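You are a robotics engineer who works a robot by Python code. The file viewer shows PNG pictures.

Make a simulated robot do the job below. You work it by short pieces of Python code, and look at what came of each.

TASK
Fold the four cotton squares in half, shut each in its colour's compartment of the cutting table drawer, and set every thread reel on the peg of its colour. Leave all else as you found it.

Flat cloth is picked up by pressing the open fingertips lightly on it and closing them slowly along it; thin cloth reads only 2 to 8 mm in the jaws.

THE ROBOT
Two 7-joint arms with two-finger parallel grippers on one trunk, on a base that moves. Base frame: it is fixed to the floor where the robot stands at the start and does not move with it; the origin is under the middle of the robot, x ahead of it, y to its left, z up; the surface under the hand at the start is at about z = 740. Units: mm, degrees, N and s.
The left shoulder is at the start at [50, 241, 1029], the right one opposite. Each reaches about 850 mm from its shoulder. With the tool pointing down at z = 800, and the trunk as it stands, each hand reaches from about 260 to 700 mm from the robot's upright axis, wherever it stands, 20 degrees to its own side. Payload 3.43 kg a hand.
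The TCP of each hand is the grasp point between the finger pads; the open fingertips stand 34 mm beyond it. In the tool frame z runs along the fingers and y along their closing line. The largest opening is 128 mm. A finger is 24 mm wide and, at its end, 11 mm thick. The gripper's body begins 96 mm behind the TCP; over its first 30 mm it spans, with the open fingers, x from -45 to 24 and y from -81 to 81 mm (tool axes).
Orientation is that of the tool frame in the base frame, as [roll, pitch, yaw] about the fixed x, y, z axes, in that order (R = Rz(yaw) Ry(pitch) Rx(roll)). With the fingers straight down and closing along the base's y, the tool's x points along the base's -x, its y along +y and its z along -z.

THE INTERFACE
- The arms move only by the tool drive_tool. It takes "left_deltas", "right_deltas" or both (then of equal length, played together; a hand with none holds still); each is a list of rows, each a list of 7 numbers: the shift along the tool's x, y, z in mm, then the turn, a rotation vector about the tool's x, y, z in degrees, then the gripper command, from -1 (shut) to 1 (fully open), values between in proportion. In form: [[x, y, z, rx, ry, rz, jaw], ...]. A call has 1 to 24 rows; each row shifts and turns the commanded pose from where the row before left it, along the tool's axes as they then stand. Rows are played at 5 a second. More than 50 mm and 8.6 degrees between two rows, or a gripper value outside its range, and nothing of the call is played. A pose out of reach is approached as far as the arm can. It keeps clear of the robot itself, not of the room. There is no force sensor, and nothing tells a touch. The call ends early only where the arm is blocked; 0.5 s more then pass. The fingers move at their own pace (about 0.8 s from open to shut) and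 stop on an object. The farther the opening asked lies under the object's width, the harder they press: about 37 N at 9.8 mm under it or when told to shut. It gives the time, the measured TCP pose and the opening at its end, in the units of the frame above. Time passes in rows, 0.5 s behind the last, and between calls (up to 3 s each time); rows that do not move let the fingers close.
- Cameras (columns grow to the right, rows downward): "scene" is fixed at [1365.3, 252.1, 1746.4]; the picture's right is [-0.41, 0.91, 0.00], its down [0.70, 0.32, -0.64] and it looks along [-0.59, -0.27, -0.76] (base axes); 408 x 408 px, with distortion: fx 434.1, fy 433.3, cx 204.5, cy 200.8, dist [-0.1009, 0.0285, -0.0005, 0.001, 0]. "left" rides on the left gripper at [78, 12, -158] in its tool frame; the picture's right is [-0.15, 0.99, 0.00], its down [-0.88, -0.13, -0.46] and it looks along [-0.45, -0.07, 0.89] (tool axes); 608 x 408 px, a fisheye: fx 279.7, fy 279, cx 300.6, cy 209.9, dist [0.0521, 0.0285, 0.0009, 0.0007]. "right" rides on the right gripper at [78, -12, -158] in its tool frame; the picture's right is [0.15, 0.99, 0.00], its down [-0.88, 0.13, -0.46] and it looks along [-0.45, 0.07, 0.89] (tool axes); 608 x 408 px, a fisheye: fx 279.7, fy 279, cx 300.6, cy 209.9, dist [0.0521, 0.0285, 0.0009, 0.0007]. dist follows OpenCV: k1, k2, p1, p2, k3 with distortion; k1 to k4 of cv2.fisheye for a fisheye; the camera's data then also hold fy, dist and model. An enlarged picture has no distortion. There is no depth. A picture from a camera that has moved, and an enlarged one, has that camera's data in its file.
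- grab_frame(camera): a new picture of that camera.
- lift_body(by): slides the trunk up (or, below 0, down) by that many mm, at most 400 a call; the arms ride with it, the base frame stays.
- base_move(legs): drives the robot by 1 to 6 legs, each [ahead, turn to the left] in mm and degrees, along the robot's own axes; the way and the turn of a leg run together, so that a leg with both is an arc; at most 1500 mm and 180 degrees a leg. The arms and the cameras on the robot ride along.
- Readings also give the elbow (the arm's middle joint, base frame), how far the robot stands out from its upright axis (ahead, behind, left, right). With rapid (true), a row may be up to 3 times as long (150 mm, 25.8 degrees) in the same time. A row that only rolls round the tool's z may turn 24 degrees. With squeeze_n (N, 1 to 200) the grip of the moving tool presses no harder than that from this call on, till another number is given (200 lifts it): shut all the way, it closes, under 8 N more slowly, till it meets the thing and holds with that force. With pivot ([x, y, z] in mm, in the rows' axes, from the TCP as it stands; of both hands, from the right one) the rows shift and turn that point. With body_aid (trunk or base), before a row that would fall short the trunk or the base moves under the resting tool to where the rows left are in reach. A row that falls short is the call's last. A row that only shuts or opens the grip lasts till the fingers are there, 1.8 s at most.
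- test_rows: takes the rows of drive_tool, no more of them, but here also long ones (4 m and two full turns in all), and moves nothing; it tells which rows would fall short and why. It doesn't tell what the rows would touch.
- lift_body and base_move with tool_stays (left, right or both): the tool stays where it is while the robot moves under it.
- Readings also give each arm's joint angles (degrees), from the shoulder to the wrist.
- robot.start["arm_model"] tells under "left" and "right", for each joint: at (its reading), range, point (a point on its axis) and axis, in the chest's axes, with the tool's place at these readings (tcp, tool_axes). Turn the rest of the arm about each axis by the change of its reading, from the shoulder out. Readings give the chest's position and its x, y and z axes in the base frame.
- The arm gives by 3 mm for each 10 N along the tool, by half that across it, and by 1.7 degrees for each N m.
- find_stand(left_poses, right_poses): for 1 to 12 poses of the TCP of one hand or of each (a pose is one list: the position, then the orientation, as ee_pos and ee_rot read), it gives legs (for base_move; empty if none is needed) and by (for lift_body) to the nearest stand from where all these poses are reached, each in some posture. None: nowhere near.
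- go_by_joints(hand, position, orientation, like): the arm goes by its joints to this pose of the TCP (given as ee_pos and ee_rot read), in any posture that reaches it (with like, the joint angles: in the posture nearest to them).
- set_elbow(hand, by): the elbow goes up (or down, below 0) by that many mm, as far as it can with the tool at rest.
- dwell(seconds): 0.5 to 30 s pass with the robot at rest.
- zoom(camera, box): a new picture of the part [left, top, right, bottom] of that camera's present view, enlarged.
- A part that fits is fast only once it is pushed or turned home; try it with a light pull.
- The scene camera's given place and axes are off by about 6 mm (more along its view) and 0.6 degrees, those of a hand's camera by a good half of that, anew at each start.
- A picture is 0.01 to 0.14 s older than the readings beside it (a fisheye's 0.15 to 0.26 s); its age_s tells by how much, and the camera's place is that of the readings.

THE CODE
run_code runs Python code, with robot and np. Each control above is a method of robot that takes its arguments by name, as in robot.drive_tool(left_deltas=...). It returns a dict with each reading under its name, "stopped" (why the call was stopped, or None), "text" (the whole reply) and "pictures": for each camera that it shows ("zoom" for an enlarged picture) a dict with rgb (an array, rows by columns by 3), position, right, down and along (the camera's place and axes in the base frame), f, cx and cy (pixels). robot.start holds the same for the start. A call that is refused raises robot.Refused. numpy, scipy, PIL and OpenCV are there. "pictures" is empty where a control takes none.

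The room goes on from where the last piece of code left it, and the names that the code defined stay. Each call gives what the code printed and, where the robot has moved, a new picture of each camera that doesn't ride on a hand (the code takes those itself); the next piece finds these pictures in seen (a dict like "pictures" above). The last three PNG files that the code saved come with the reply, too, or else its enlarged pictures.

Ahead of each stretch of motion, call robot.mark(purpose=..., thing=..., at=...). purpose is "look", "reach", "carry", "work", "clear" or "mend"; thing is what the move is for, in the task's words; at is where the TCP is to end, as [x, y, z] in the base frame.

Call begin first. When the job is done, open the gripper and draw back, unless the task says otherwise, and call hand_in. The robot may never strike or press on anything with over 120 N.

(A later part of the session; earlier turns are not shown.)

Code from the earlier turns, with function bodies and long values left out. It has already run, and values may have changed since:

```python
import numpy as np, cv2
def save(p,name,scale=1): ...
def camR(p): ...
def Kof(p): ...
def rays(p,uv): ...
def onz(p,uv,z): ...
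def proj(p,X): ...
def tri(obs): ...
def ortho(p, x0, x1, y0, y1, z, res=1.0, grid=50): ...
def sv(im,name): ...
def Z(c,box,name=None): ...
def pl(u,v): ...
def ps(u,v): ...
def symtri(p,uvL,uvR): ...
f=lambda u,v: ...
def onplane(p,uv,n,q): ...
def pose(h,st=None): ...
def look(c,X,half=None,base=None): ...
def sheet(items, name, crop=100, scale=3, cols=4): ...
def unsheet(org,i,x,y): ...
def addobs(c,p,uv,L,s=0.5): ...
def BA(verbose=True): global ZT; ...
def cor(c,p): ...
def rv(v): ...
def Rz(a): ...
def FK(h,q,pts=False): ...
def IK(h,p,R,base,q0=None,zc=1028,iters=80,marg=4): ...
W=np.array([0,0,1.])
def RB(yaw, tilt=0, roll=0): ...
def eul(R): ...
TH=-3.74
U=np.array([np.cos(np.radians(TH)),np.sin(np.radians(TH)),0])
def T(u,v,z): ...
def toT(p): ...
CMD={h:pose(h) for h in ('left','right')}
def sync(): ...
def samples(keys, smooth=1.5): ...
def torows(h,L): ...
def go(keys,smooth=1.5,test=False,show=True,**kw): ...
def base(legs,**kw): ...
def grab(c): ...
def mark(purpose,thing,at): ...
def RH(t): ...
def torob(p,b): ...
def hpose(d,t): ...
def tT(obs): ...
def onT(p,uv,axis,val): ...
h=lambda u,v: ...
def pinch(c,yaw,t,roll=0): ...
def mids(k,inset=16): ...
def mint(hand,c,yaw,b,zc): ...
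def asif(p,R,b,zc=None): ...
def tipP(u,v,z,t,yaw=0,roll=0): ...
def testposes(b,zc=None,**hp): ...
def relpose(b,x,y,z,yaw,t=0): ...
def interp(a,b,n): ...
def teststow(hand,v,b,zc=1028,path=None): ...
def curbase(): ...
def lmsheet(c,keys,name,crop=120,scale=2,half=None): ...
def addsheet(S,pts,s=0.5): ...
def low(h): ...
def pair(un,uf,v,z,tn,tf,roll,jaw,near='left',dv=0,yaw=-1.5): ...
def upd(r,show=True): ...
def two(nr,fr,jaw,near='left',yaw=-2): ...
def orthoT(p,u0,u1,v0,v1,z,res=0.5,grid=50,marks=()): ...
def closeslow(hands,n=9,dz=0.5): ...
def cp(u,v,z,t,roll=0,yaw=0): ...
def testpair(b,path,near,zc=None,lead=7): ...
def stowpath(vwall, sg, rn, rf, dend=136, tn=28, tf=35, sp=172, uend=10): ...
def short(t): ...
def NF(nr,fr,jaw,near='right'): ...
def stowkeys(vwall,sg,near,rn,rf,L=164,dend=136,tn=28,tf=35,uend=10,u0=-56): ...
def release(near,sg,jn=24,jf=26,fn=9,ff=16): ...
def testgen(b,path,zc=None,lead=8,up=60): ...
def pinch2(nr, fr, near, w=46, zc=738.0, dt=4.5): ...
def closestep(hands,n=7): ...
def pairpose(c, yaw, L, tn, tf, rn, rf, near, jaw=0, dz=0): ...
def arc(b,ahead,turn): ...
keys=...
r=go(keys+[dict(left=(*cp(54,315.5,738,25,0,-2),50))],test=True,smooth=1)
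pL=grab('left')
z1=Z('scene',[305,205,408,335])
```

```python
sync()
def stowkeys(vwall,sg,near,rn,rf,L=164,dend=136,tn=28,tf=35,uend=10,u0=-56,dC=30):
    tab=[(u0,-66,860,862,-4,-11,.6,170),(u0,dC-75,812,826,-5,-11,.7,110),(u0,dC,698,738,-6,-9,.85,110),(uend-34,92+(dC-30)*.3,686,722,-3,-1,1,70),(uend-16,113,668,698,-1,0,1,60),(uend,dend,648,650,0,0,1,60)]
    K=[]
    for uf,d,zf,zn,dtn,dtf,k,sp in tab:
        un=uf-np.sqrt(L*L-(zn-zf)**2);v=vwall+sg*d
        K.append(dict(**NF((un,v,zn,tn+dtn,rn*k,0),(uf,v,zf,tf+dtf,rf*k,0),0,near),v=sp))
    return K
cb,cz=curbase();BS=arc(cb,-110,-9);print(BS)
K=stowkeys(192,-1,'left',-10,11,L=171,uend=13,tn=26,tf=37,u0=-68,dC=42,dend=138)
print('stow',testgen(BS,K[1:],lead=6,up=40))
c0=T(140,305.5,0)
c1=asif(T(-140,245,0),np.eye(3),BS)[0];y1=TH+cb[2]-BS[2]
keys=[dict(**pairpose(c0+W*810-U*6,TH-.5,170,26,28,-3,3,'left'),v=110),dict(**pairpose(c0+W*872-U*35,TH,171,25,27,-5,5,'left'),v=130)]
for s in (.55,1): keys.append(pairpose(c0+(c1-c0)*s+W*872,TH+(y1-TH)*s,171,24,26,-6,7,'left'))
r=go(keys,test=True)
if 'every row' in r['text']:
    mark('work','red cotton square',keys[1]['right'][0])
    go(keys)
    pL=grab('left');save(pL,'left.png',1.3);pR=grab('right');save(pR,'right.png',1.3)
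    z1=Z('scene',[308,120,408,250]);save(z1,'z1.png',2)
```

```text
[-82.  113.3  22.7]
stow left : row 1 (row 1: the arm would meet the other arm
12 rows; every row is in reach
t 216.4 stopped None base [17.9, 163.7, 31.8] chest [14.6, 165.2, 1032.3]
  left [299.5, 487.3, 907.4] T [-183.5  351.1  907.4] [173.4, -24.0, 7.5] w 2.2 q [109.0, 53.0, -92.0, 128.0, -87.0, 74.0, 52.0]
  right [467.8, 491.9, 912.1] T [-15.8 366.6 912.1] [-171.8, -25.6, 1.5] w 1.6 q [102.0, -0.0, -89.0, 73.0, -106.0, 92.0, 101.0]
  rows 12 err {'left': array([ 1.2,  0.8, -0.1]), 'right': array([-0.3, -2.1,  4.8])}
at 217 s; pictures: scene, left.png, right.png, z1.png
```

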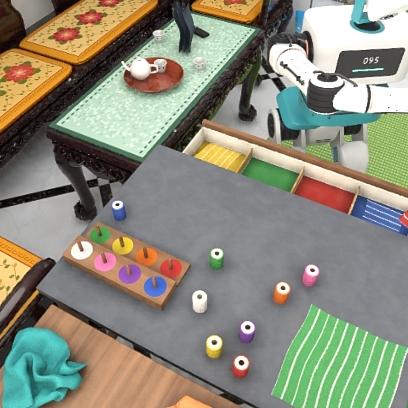

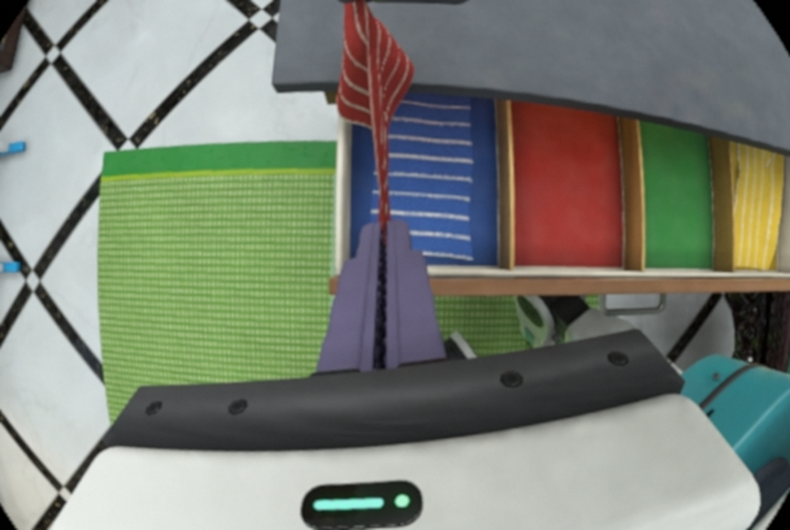

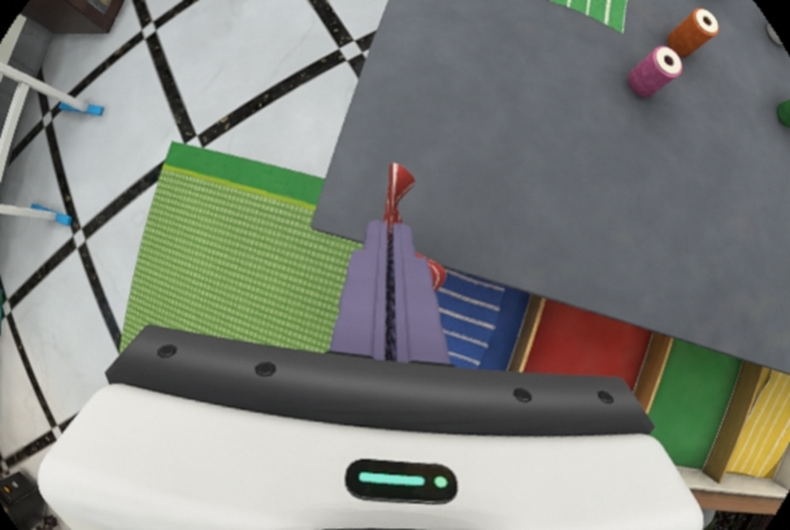

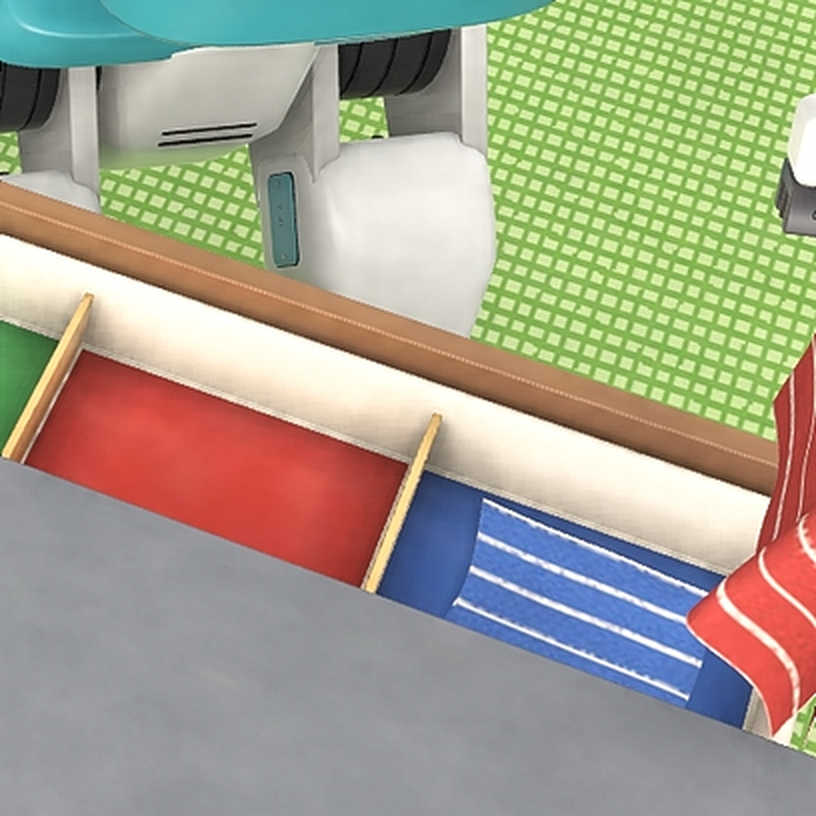

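```python
K=stowkeys(192,-1,'left',-11,12,L=173,uend=13,tn=26,tf=38,u0=-68,dC=42,dend=138)
mark('carry','folded red cotton square',K[-1]['right'][0])
base([[-110,-9]])
kB=dict(**NF((-240,232,842,23,-10,0),(-68,232,826,33,12,0),0,'left'),v=100)
uf=-68;kC=dict(**NF((uf-168.3,150,738,21,-10,0),(uf,150,698,30,12,0),0,'left'),v=110)
r=go([kB,kC]+K[3:],test=True)
if 'every row' in r['text']:
    go([kB])
    pL=grab('left');save(pL,'left.png',1.6);pR=grab('right');save(pR,'right.png',1.3)
    z1=Z('scene',[308,140,408,270]);save(z1,'z1.png',2)
```

```text
t 218.7 stopped None base [-78.0, 114.2, 22.7] chest [-79.7, 114.3, 1032.6]
  left [250.9, 390.4, 908.3] T [-225.7  251.2  908.3] [173.5, -23.8, -1.6] w 2.2 q [109.0, 53.0, -91.0, 128.0, -87.0, 74.0, 52.0]
  right [418.4, 366.9, 911.1] T [-57.  238.7 911.1] [-171.8, -25.6, -7.4] w 1.6 q [102.0, -0.0, -89.0, 73.0, -106.0, 92.0, 101.0]
24 rows; every row is in reach
t 220.7 stopped None base [-78.5, 113.9, 22.7] chest [-80.1, 114.2, 1032.5]
  left [232.4, 377.4, 875.7] T [-243.3  237.   875.7] [168.8, -22.6, 0.7] w 2.2 q [104.0, 56.0, -93.0, 132.0, -90.0, 69.0, 55.0]
  right [397.9, 356.2, 861.2] T [-76.7 226.7 861.2] [-166.0, -32.0, -11.1] w 1.6 q [98.0, 3.0, -95.0, 89.0, -116.0, 89.0, 117.0]
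  rows 5 err {'left': array([-0.7, -1.1, -1.5]), 'right': array([0.2, 1.9, 1.2])}
at 221 s; pictures: scene, left.png, right.png, z1.png
```

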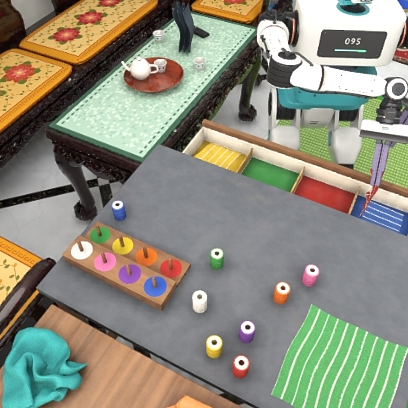

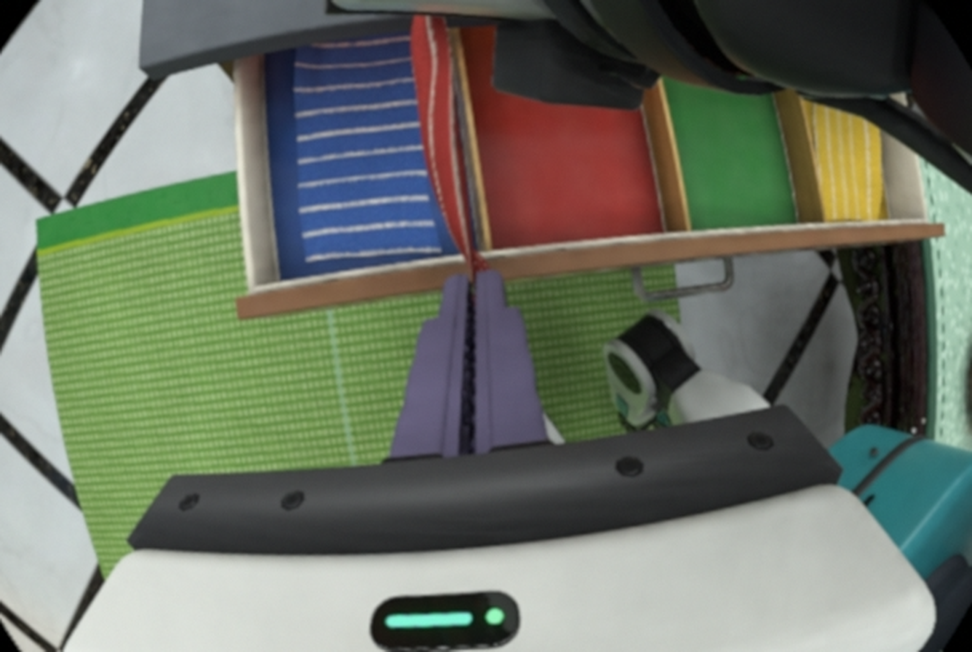

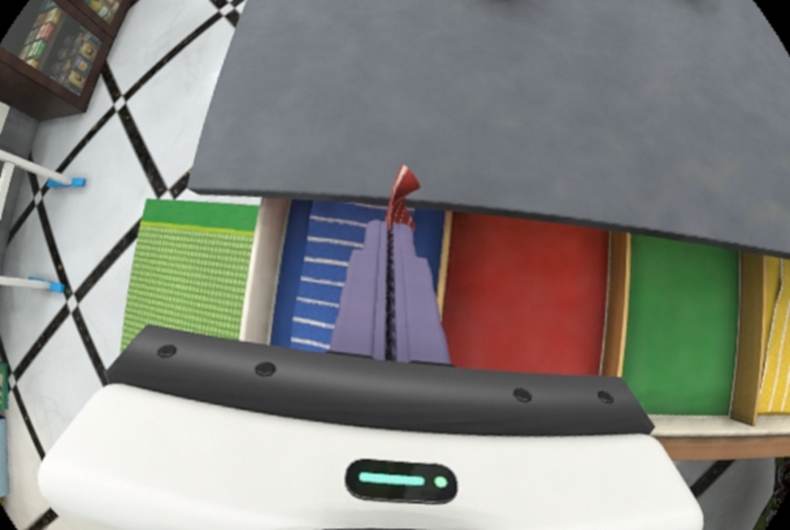

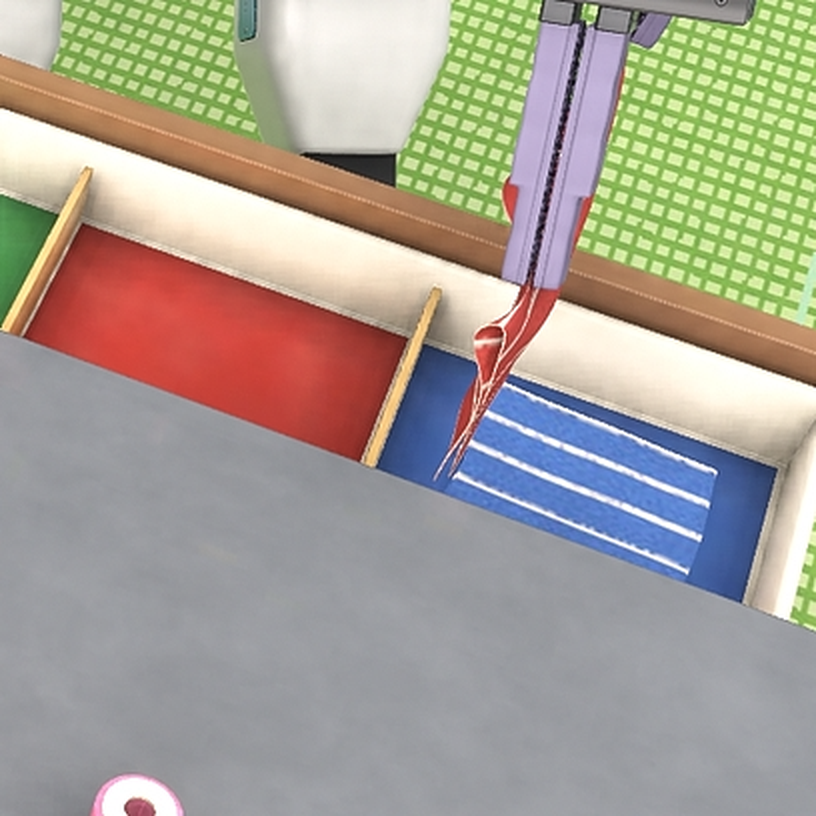

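```python
print(onT(cor('scene',z1),[(438/2,480/2)],1,228))
kM=dict(**NF((-243,200,800,22,-10,0),(-73,200,772,31,12,0),0,'left'),v=100)
keys=[kM,kC]+K[3:]
r=go(keys,test=True)
if 'every row' in r['text']:
    go(keys)
    pL=grab('left');save(pL,'left.png',1.6);pR=grab('right');save(pR,'right.png',1.3)
    z1=Z('scene',[285,150,408,250]);save(z1,'z1.png',2)
```

```text
[[  5.6 228.  752.2]]
22 rows; every row is in reach
t 226.4 stopped None base [-78.5, 113.9, 22.7] chest [-80.5, 115.1, 1033.9]
  left [299.4, 195.1, 684.9] T [-164.5   59.5  684.9] [167.6, -25.5, 1.7] w 2.2 q [79.0, 14.0, -107.0, 112.0, -134.0, 62.0, 88.0]
  right [463.9, 171.7, 682.4] T [  1.1  46.9 682.4] [-164.7, -36.9, -13.1] w 1.6 q [84.0, 32.0, -116.0, 109.0, -147.0, 72.0, 128.0]
  rows 22 err {'left': array([-0.1, -1.3, -0. ]), 'right': array([ 0. , -0.1,  1.3])}
at 226 s; pictures: scene, left.png, right.png, z1.png
```

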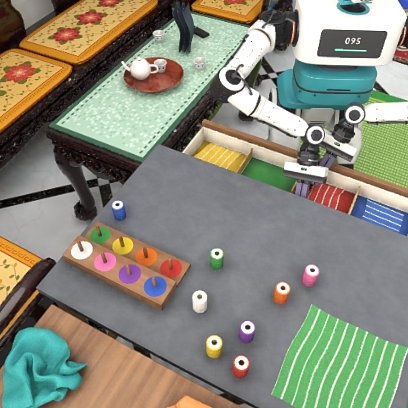

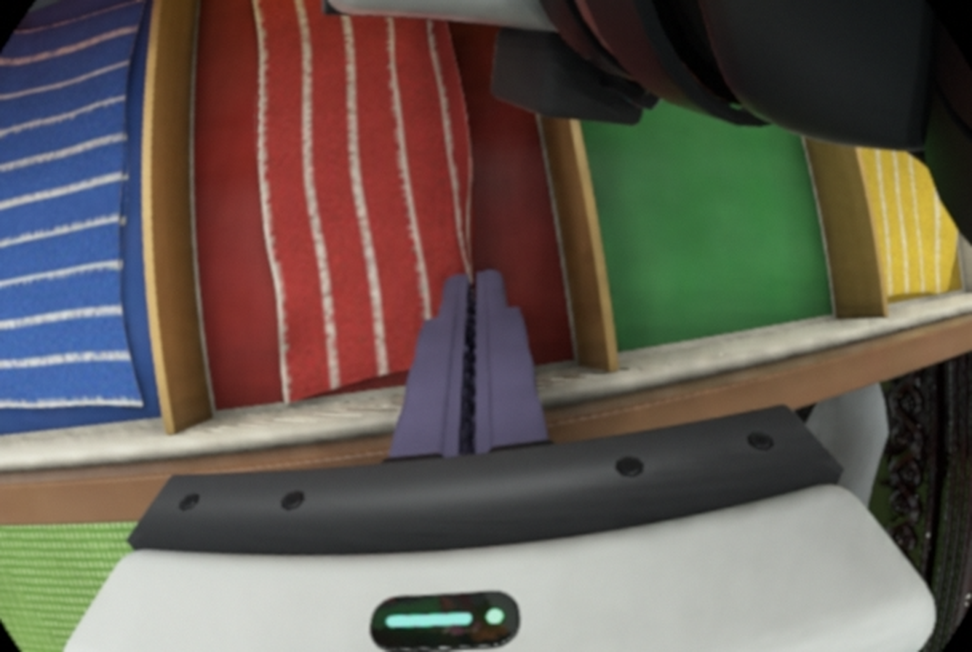

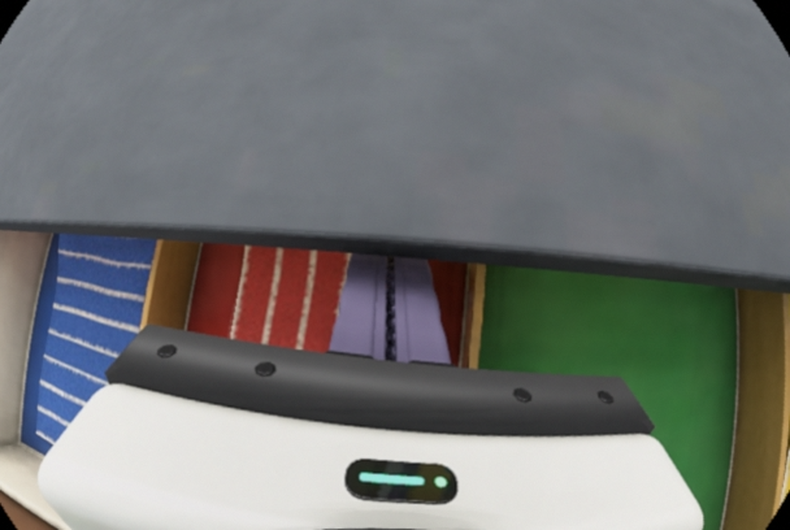

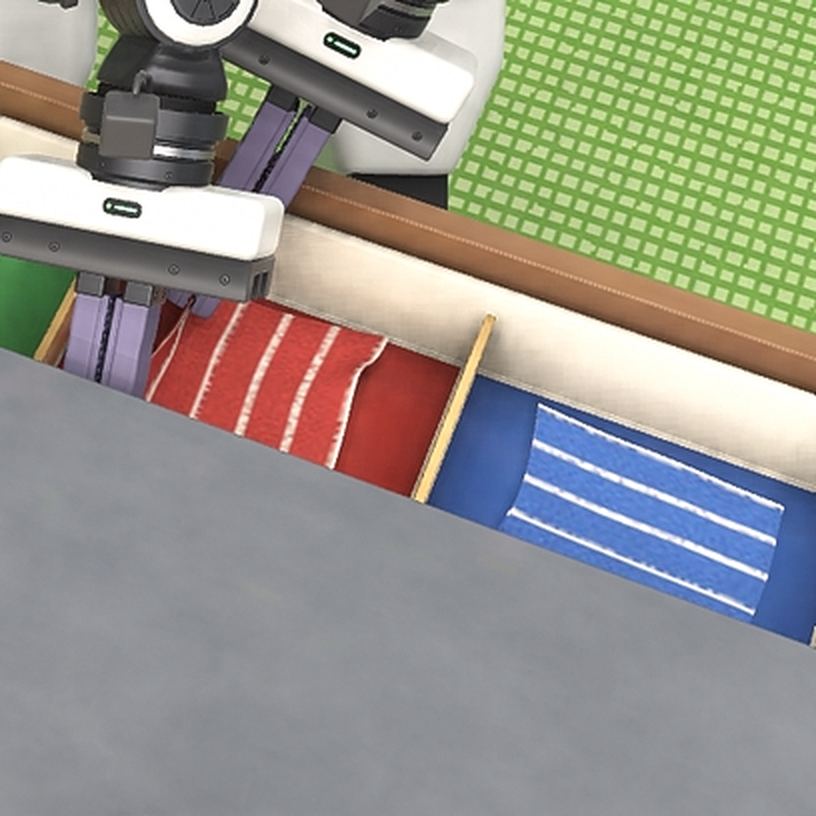

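```python
K2=release('left',-1,jn=24,jf=26,fn=18,ff=14)
K2.append(dict(left=(*cp(-185,85,750,30,-8,0),40),right=(*cp(-30,20,780,32,10,0),44),v=140))
r=go(K2,test=True,smooth=1)
if 'every row' in r['text']:
    mark('clear','folded red cotton square',K2[-1]['right'][0])
    go(K2,smooth=1)
    pL=grab('left');pR=grab('right');save(pR,'right.png',1.3)
    zb=Z('left',[190,10,410,230],'zb.png')
    sv(orthoT(cor('left',zb),-220,120,-30,220,640),'o1.png')
```

```text
12 rows; every row is in reach
t 230.8 stopped None base [-78.5, 113.9, 22.7] chest [-80.5, 115.1, 1033.9]
  left [273.4, 226.5, 785.0] T [-192.5   89.1  785. ] [170.7, -29.5, 0.6] w 39.8 q [90.0, 21.0, -100.0, 128.0, -126.0, 71.0, 90.0]
  right [423.7, 141.3, 814.3] T [-37.   13.9 814.3] [-168.4, -31.2, -9.7] w 44.2 q [101.0, 42.0, -106.0, 125.0, -122.0, 82.0, 117.0]
  rows 12 err {'left': array([-0.5, -0.7,  0.1]), 'right': array([ 1.3, -0.1, -0.1])}
at 231 s; pictures: scene, right.png, zb.png, o1.png
```

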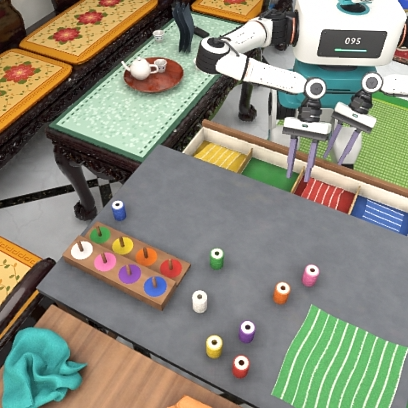

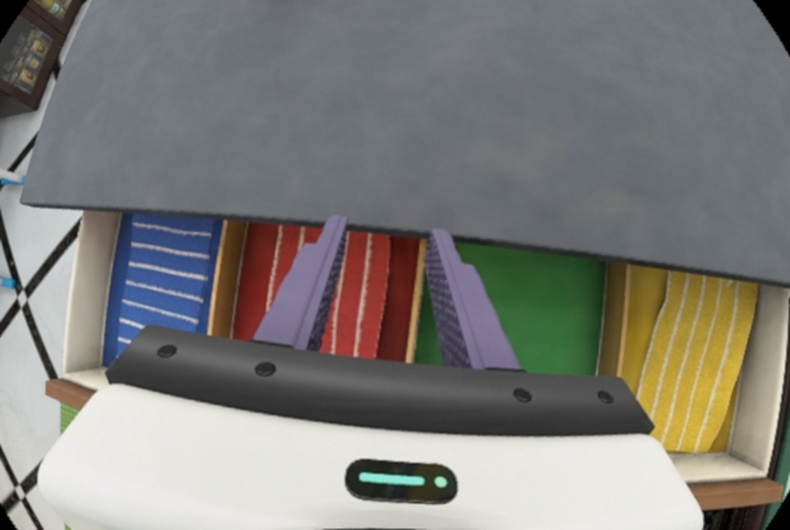

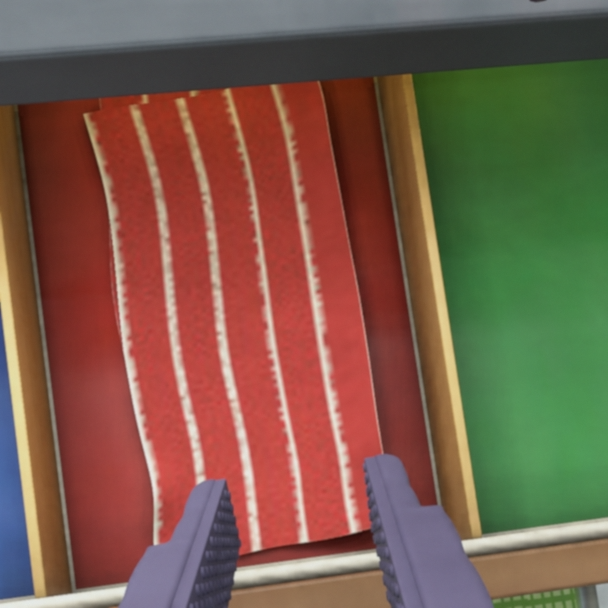

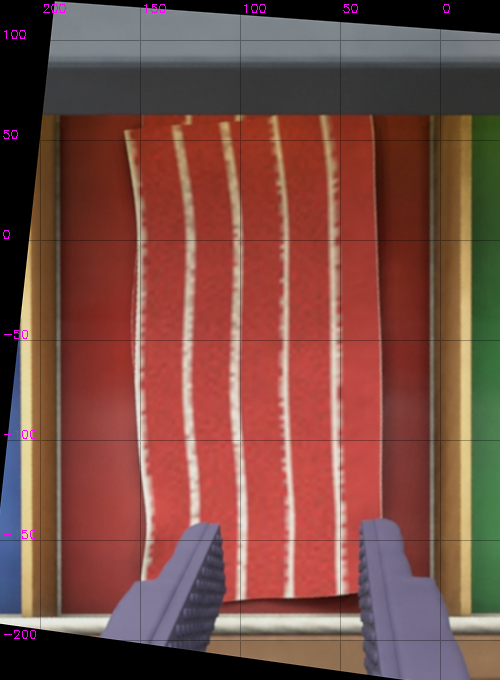

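```python
zs=Z('scene',[262,292,408,408]);sv(orthoT(cor('scene',zs),310,600,170,460,739,0.4,50),'o1.png')
cb,cz=curbase();b1=arc(arc(cb,72,0),35,-37);print(cb,b1)
BG=(5,150,29)
for t in (26,30,33):
    p,R=cp(353,316,738,t,0,-2);print(t,IK('left',p,R,b1,zc=cz))
mark('reach','green cotton square',cp(353,316,738,30,0,-2)[0])
base([[72,0],[35,-37]])
```

```text
[-80.5 115.1  22.5] [ 20.3 145.1 -14.5]
26 (array([ 83.6,  34.2, -83.9,  28.3, -96. ,  60.5,   3.1]), np.float64(0.00044007194303938383))
30 (array([  81.7,   40.7,  -83.3,   41. , -100.3,   56.4,   10.6]), np.float64(0.00012158555898520049))
33 (array([  80.2,   44.2,  -82.8,   47.7, -103.5,   53.4,   15. ]), np.float64(0.00011624071644472344))
t 233.9 stopped None base [20.1, 143.7, -14.0] chest [20.4, 146.5, 1033.7]
  left [370.7, 24.0, 784.1] T [ -82.2 -106.6  784.1] [170.8, -29.7, -35.9] w 39.8 q [90.0, 21.0, -100.0, 128.0, -126.0, 72.0, 90.0]
  right [441.5, -133.0, 815.5] T [  -1.3 -258.6  815.5] [-168.3, -31.3, -46.4] w 44.2 q [101.0, 42.0, -106.0, 126.0, -122.0, 82.0, 118.0]
at 234 s; pictures: scene, o1.png
```

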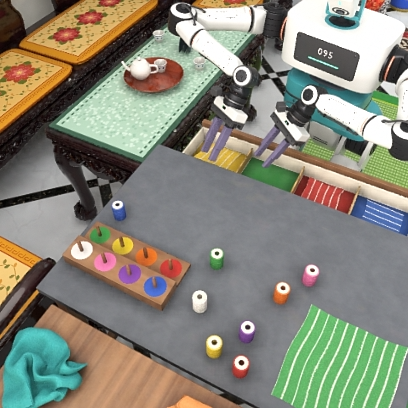

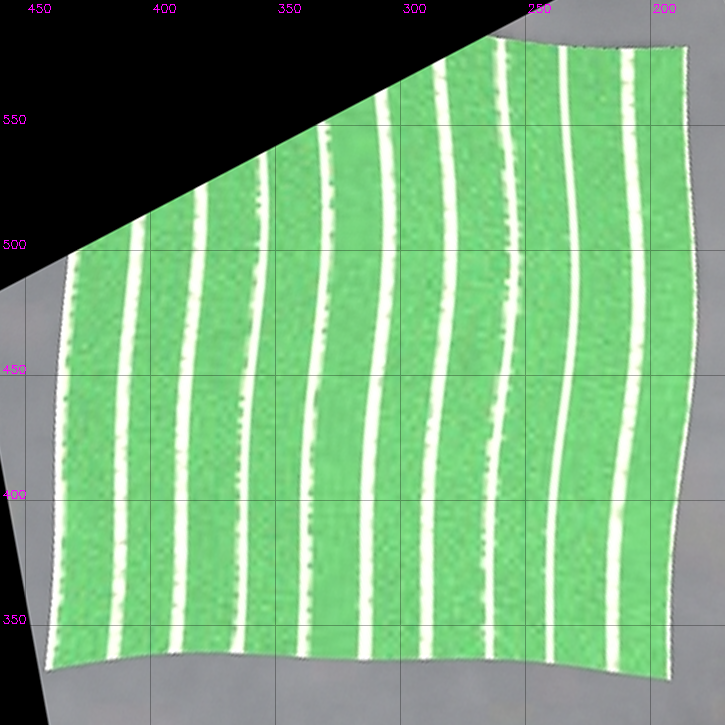

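```python
BG=(12,147,29)
Hr=asif(*cp(185,305,822,27,0,-1),BG)
keys=[dict(left=(*cp(40,90,835,29,-3,-15),44),right=(*interp(CMD['right'],Hr,3)[0],44),v=230),dict(left=(*cp(235,295,822,27,0,-4),44),right=(*Hr,44),v=230),dict(left=(*cp(338,316,760,26,0,-2),44),v=160),dict(left=(*cp(343,316,747,26,0,-2),44),v=70),dict(left=(*cp(343,316,738,26,0,-2),44),v=35)]
r=go(keys,test=True)
if 'every row' in r['text']:
    go(keys);print(low('left'))
    closestep(['left']);print(low('left'))
    pL=grab('left');save(Z('left',[190,60,410,290]),'left.png',1.4);z1=Z('scene',[290,270,408,388]);save(z1,'z1.png',2)
```

```text
20 rows; every row is in reach
t 238.6 stopped None base [20.1, 143.7, -14.0] chest [19.6, 145.5, 1033.5]
  left [819.8, 419.3, 777.2] T [340.1 317.2 777.2] [179.7, -25.9, -5.7] w 43.6 q [86.0, 37.0, -93.0, 34.0, -90.0, 59.0, 6.0]
  right [678.6, -99.6, 855.2] T [ 233.1 -209.8  855.2] [-179.9, -27.1, -47.8] w 44.2 q [95.0, -9.0, -99.0, 27.0, -104.0, 81.0, 71.0]
  rows 20 err {'left': array([1.8, 0.9, 3.6]), 'right': array([ 0.3, -2.9, -2.3])}
741.592234200421
t 251.0 stopped None base [20.2, 143.7, -14.0] chest [19.9, 145.5, 1033.5]
  left [818.9, 417.4, 777.2] T [339.4 315.2 777.2] [179.8, -26.3, -5.5] w 0.0 q [86.0, 37.0, -93.0, 35.0, -90.0, 58.0, 7.0]
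  right [678.5, -99.0, 854.9] T [ 232.9 -209.3  854.9] [-179.9, -27.1, -47.7] w 44.2 q [95.0, -8.0, -99.0, 28.0, -104.0, 81.0, 71.0]
741.624328370357
at 251 s; pictures: scene, left.png, z1.png
```

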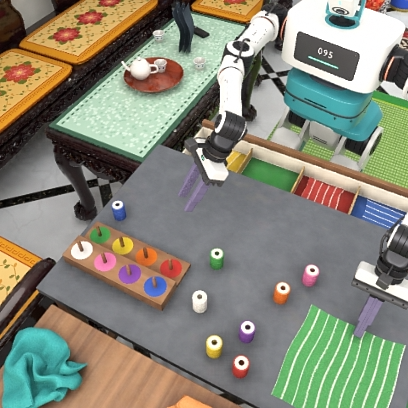

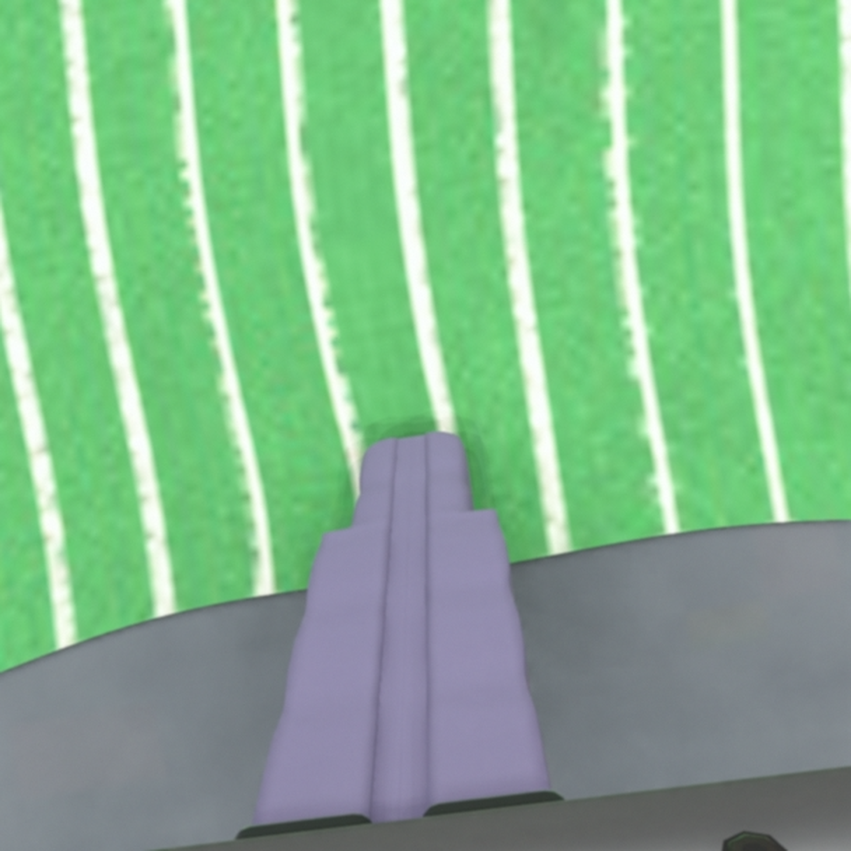

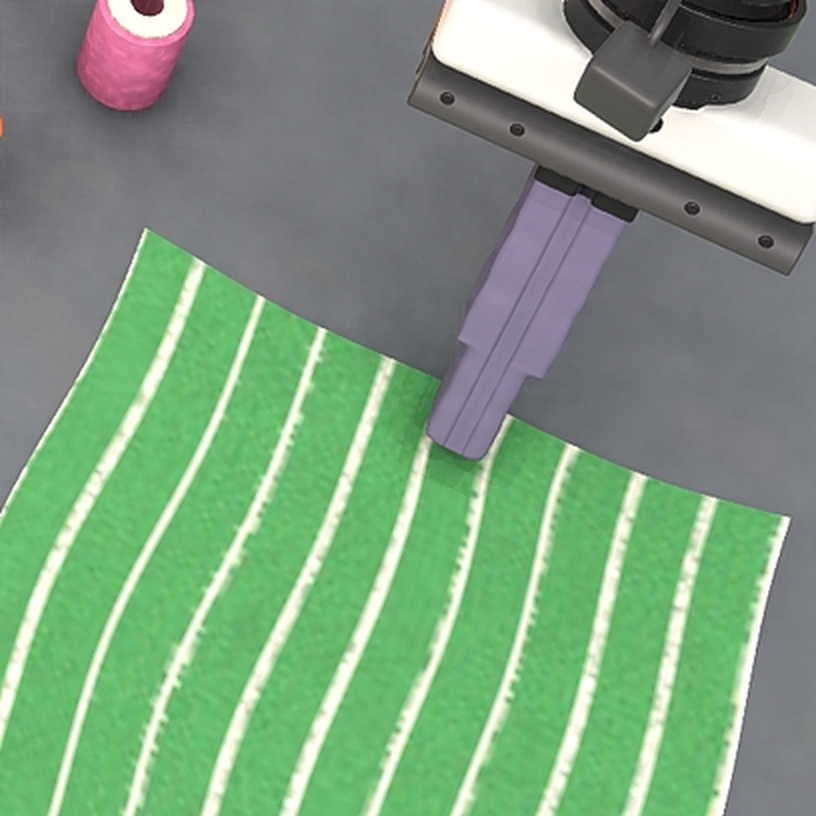

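```python
sv(orthoT(cor('scene',z1),310,480,170,460,739,0.4,50),'o1.png')
mark('mend','green cotton square',cp(350,311,738,26,0,-2)[0])
go([dict(left=(*cp(343,316,752,26,0,-2),4),v=70),dict(left=(*cp(348,311,754,26,0,-2),72),t=0.6),dict(left=(*cp(349,311,738,26,0,-2),72),v=35)],smooth=1);print(low('left'))
closestep(['left'],8);print(low('left'))
pL=grab('left');save(Z('left',[190,60,410,290]),'left.png',1.4);z1=Z('scene',[290,270,408,388]);save(z1,'z1.png',2)
```

```text
t 253.3 stopped None base [20.2, 143.7, -14.0] chest [19.8, 145.5, 1033.6]
  left [824.3, 414.2, 776.5] T [345.  312.4 776.5] [180.0, -25.9, -5.7] w 72.0 q [86.0, 35.0, -92.0, 31.0, -90.0, 59.0, 5.0]
  right [678.4, -99.0, 854.9] T [ 232.8 -209.3  854.9] [-179.9, -27.1, -47.7] w 44.2 q [95.0, -8.0, -99.0, 28.0, -104.0, 81.0, 71.0]
  rows 8 err {'left': array([0.6, 1.2, 2.9])}
740.8918149492953
t 261.3 stopped None base [20.2, 143.7, -14.0] chest [19.9, 145.5, 1033.5]
  left [824.8, 414.5, 776.5] T [345.4 312.7 776.5] [-179.9, -26.0, -5.7] w 2.0 q [86.0, 34.0, -92.0, 30.0, -90.0, 59.0, 5.0]
  right [678.5, -99.0, 855.0] T [ 232.9 -209.3  855. ] [-179.9, -27.1, -47.7] w 44.2 q [95.0, -8.0, -99.0, 28.0, -104.0, 81.0, 71.0]
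740.899780781757
at 261 s; pictures: scene, o1.png, left.png, z1.png
```

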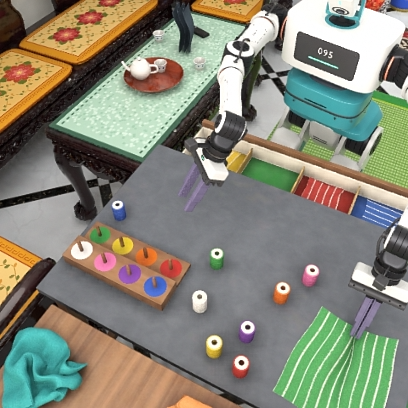

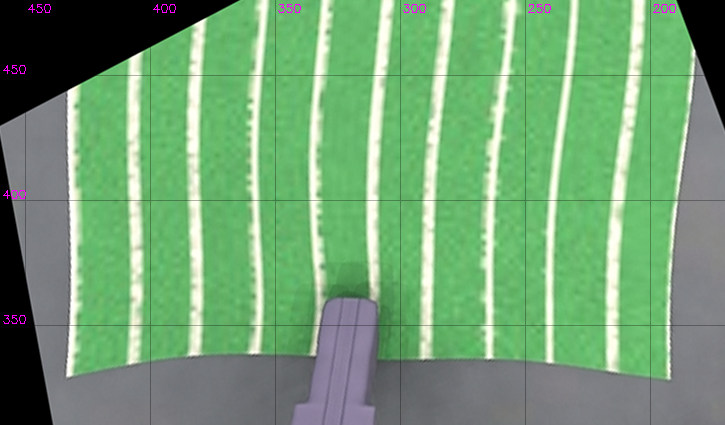

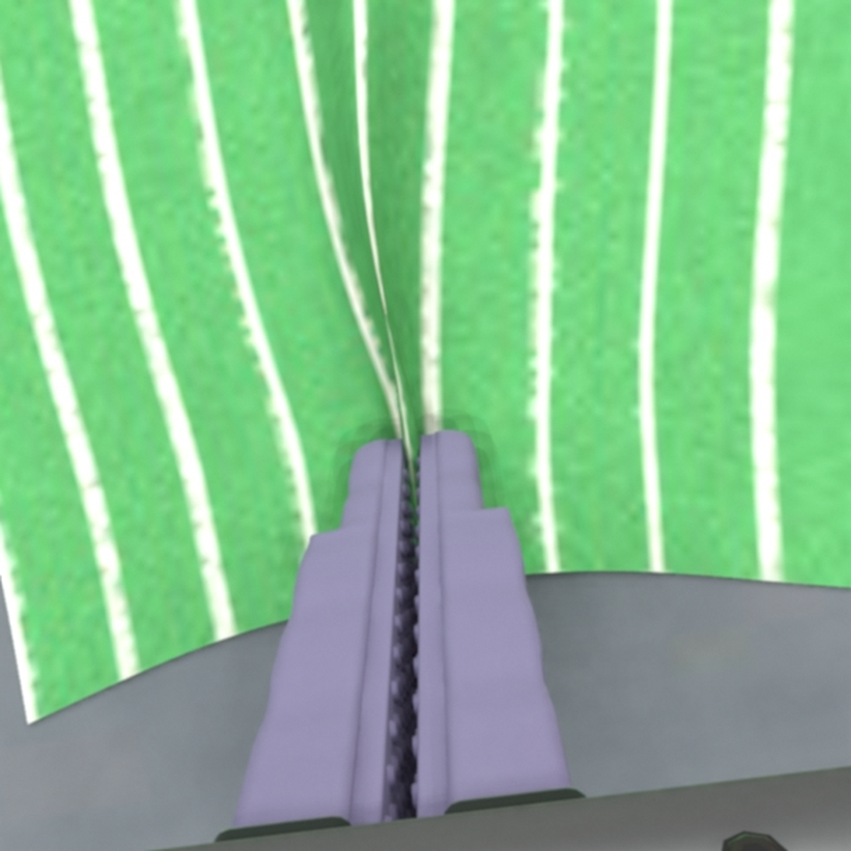

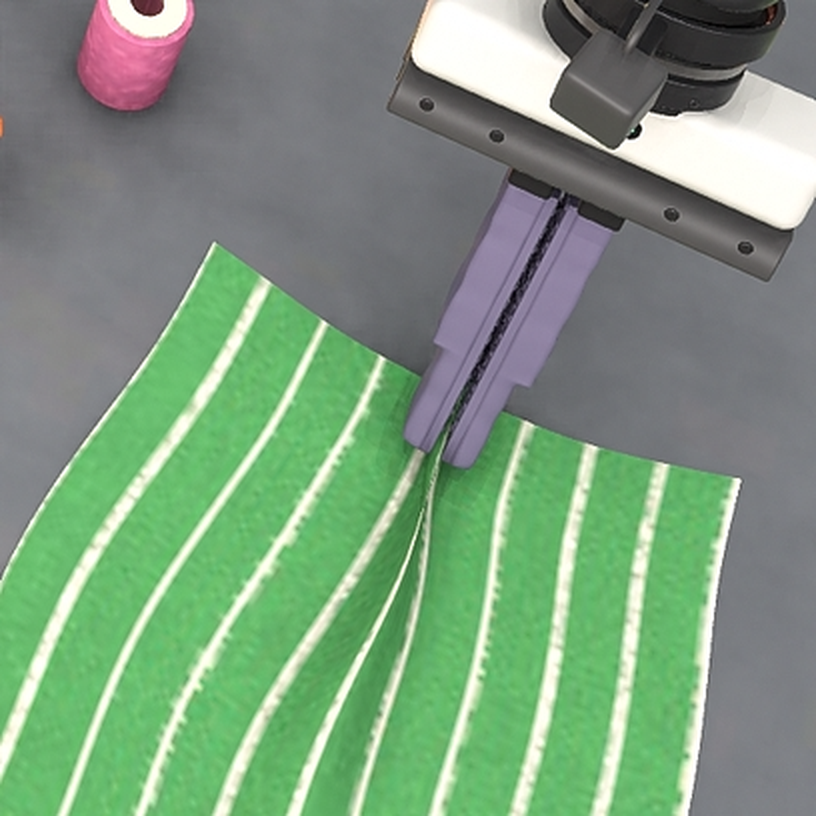

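```python
keys=[dict(left=(*cp(330,315,760,26,0,-2),0),v=80),dict(left=(*cp(200,326,763,26,-3,-1),0),v=130),dict(left=(*cp(20,324,763,26,-8,-1),0),v=130)]
r=go(keys,test=True)
if 'every row' in r['text']:
    mark('carry','green cotton square',keys[-1]['left'][0])
    go(keys)
    pL=grab('left');save(pL,'left.png',1.6);z1=Z('scene',[288,195,408,335]);save(z1,'z1.png',2.2)
    sv(orthoT(cor('scene',z1),-30,330,130,470,739,0.5,50),'o1.png')
```

```text
16 rows; every row is in reach
t 265.6 stopped None base [20.2, 143.7, -14.0] chest [20.3, 145.8, 1031.3]
  left [495.6, 452.4, 799.9] T [ 14.5 329.  799.9] [171.2, -25.6, -1.2] w 2.0 q [93.0, 102.0, -97.0, 130.0, -104.0, 62.0, 42.0]
  right [678.8, -98.9, 854.5] T [ 233.2 -209.1  854.5] [179.9, -27.0, -47.5] w 44.2 q [96.0, -8.0, -98.0, 27.0, -105.0, 81.0, 71.0]
  rows 16 err {'left': array([-1. ,  0.1,  1.6])}
at 266 s; pictures: scene, left.png, z1.png, o1.png
```

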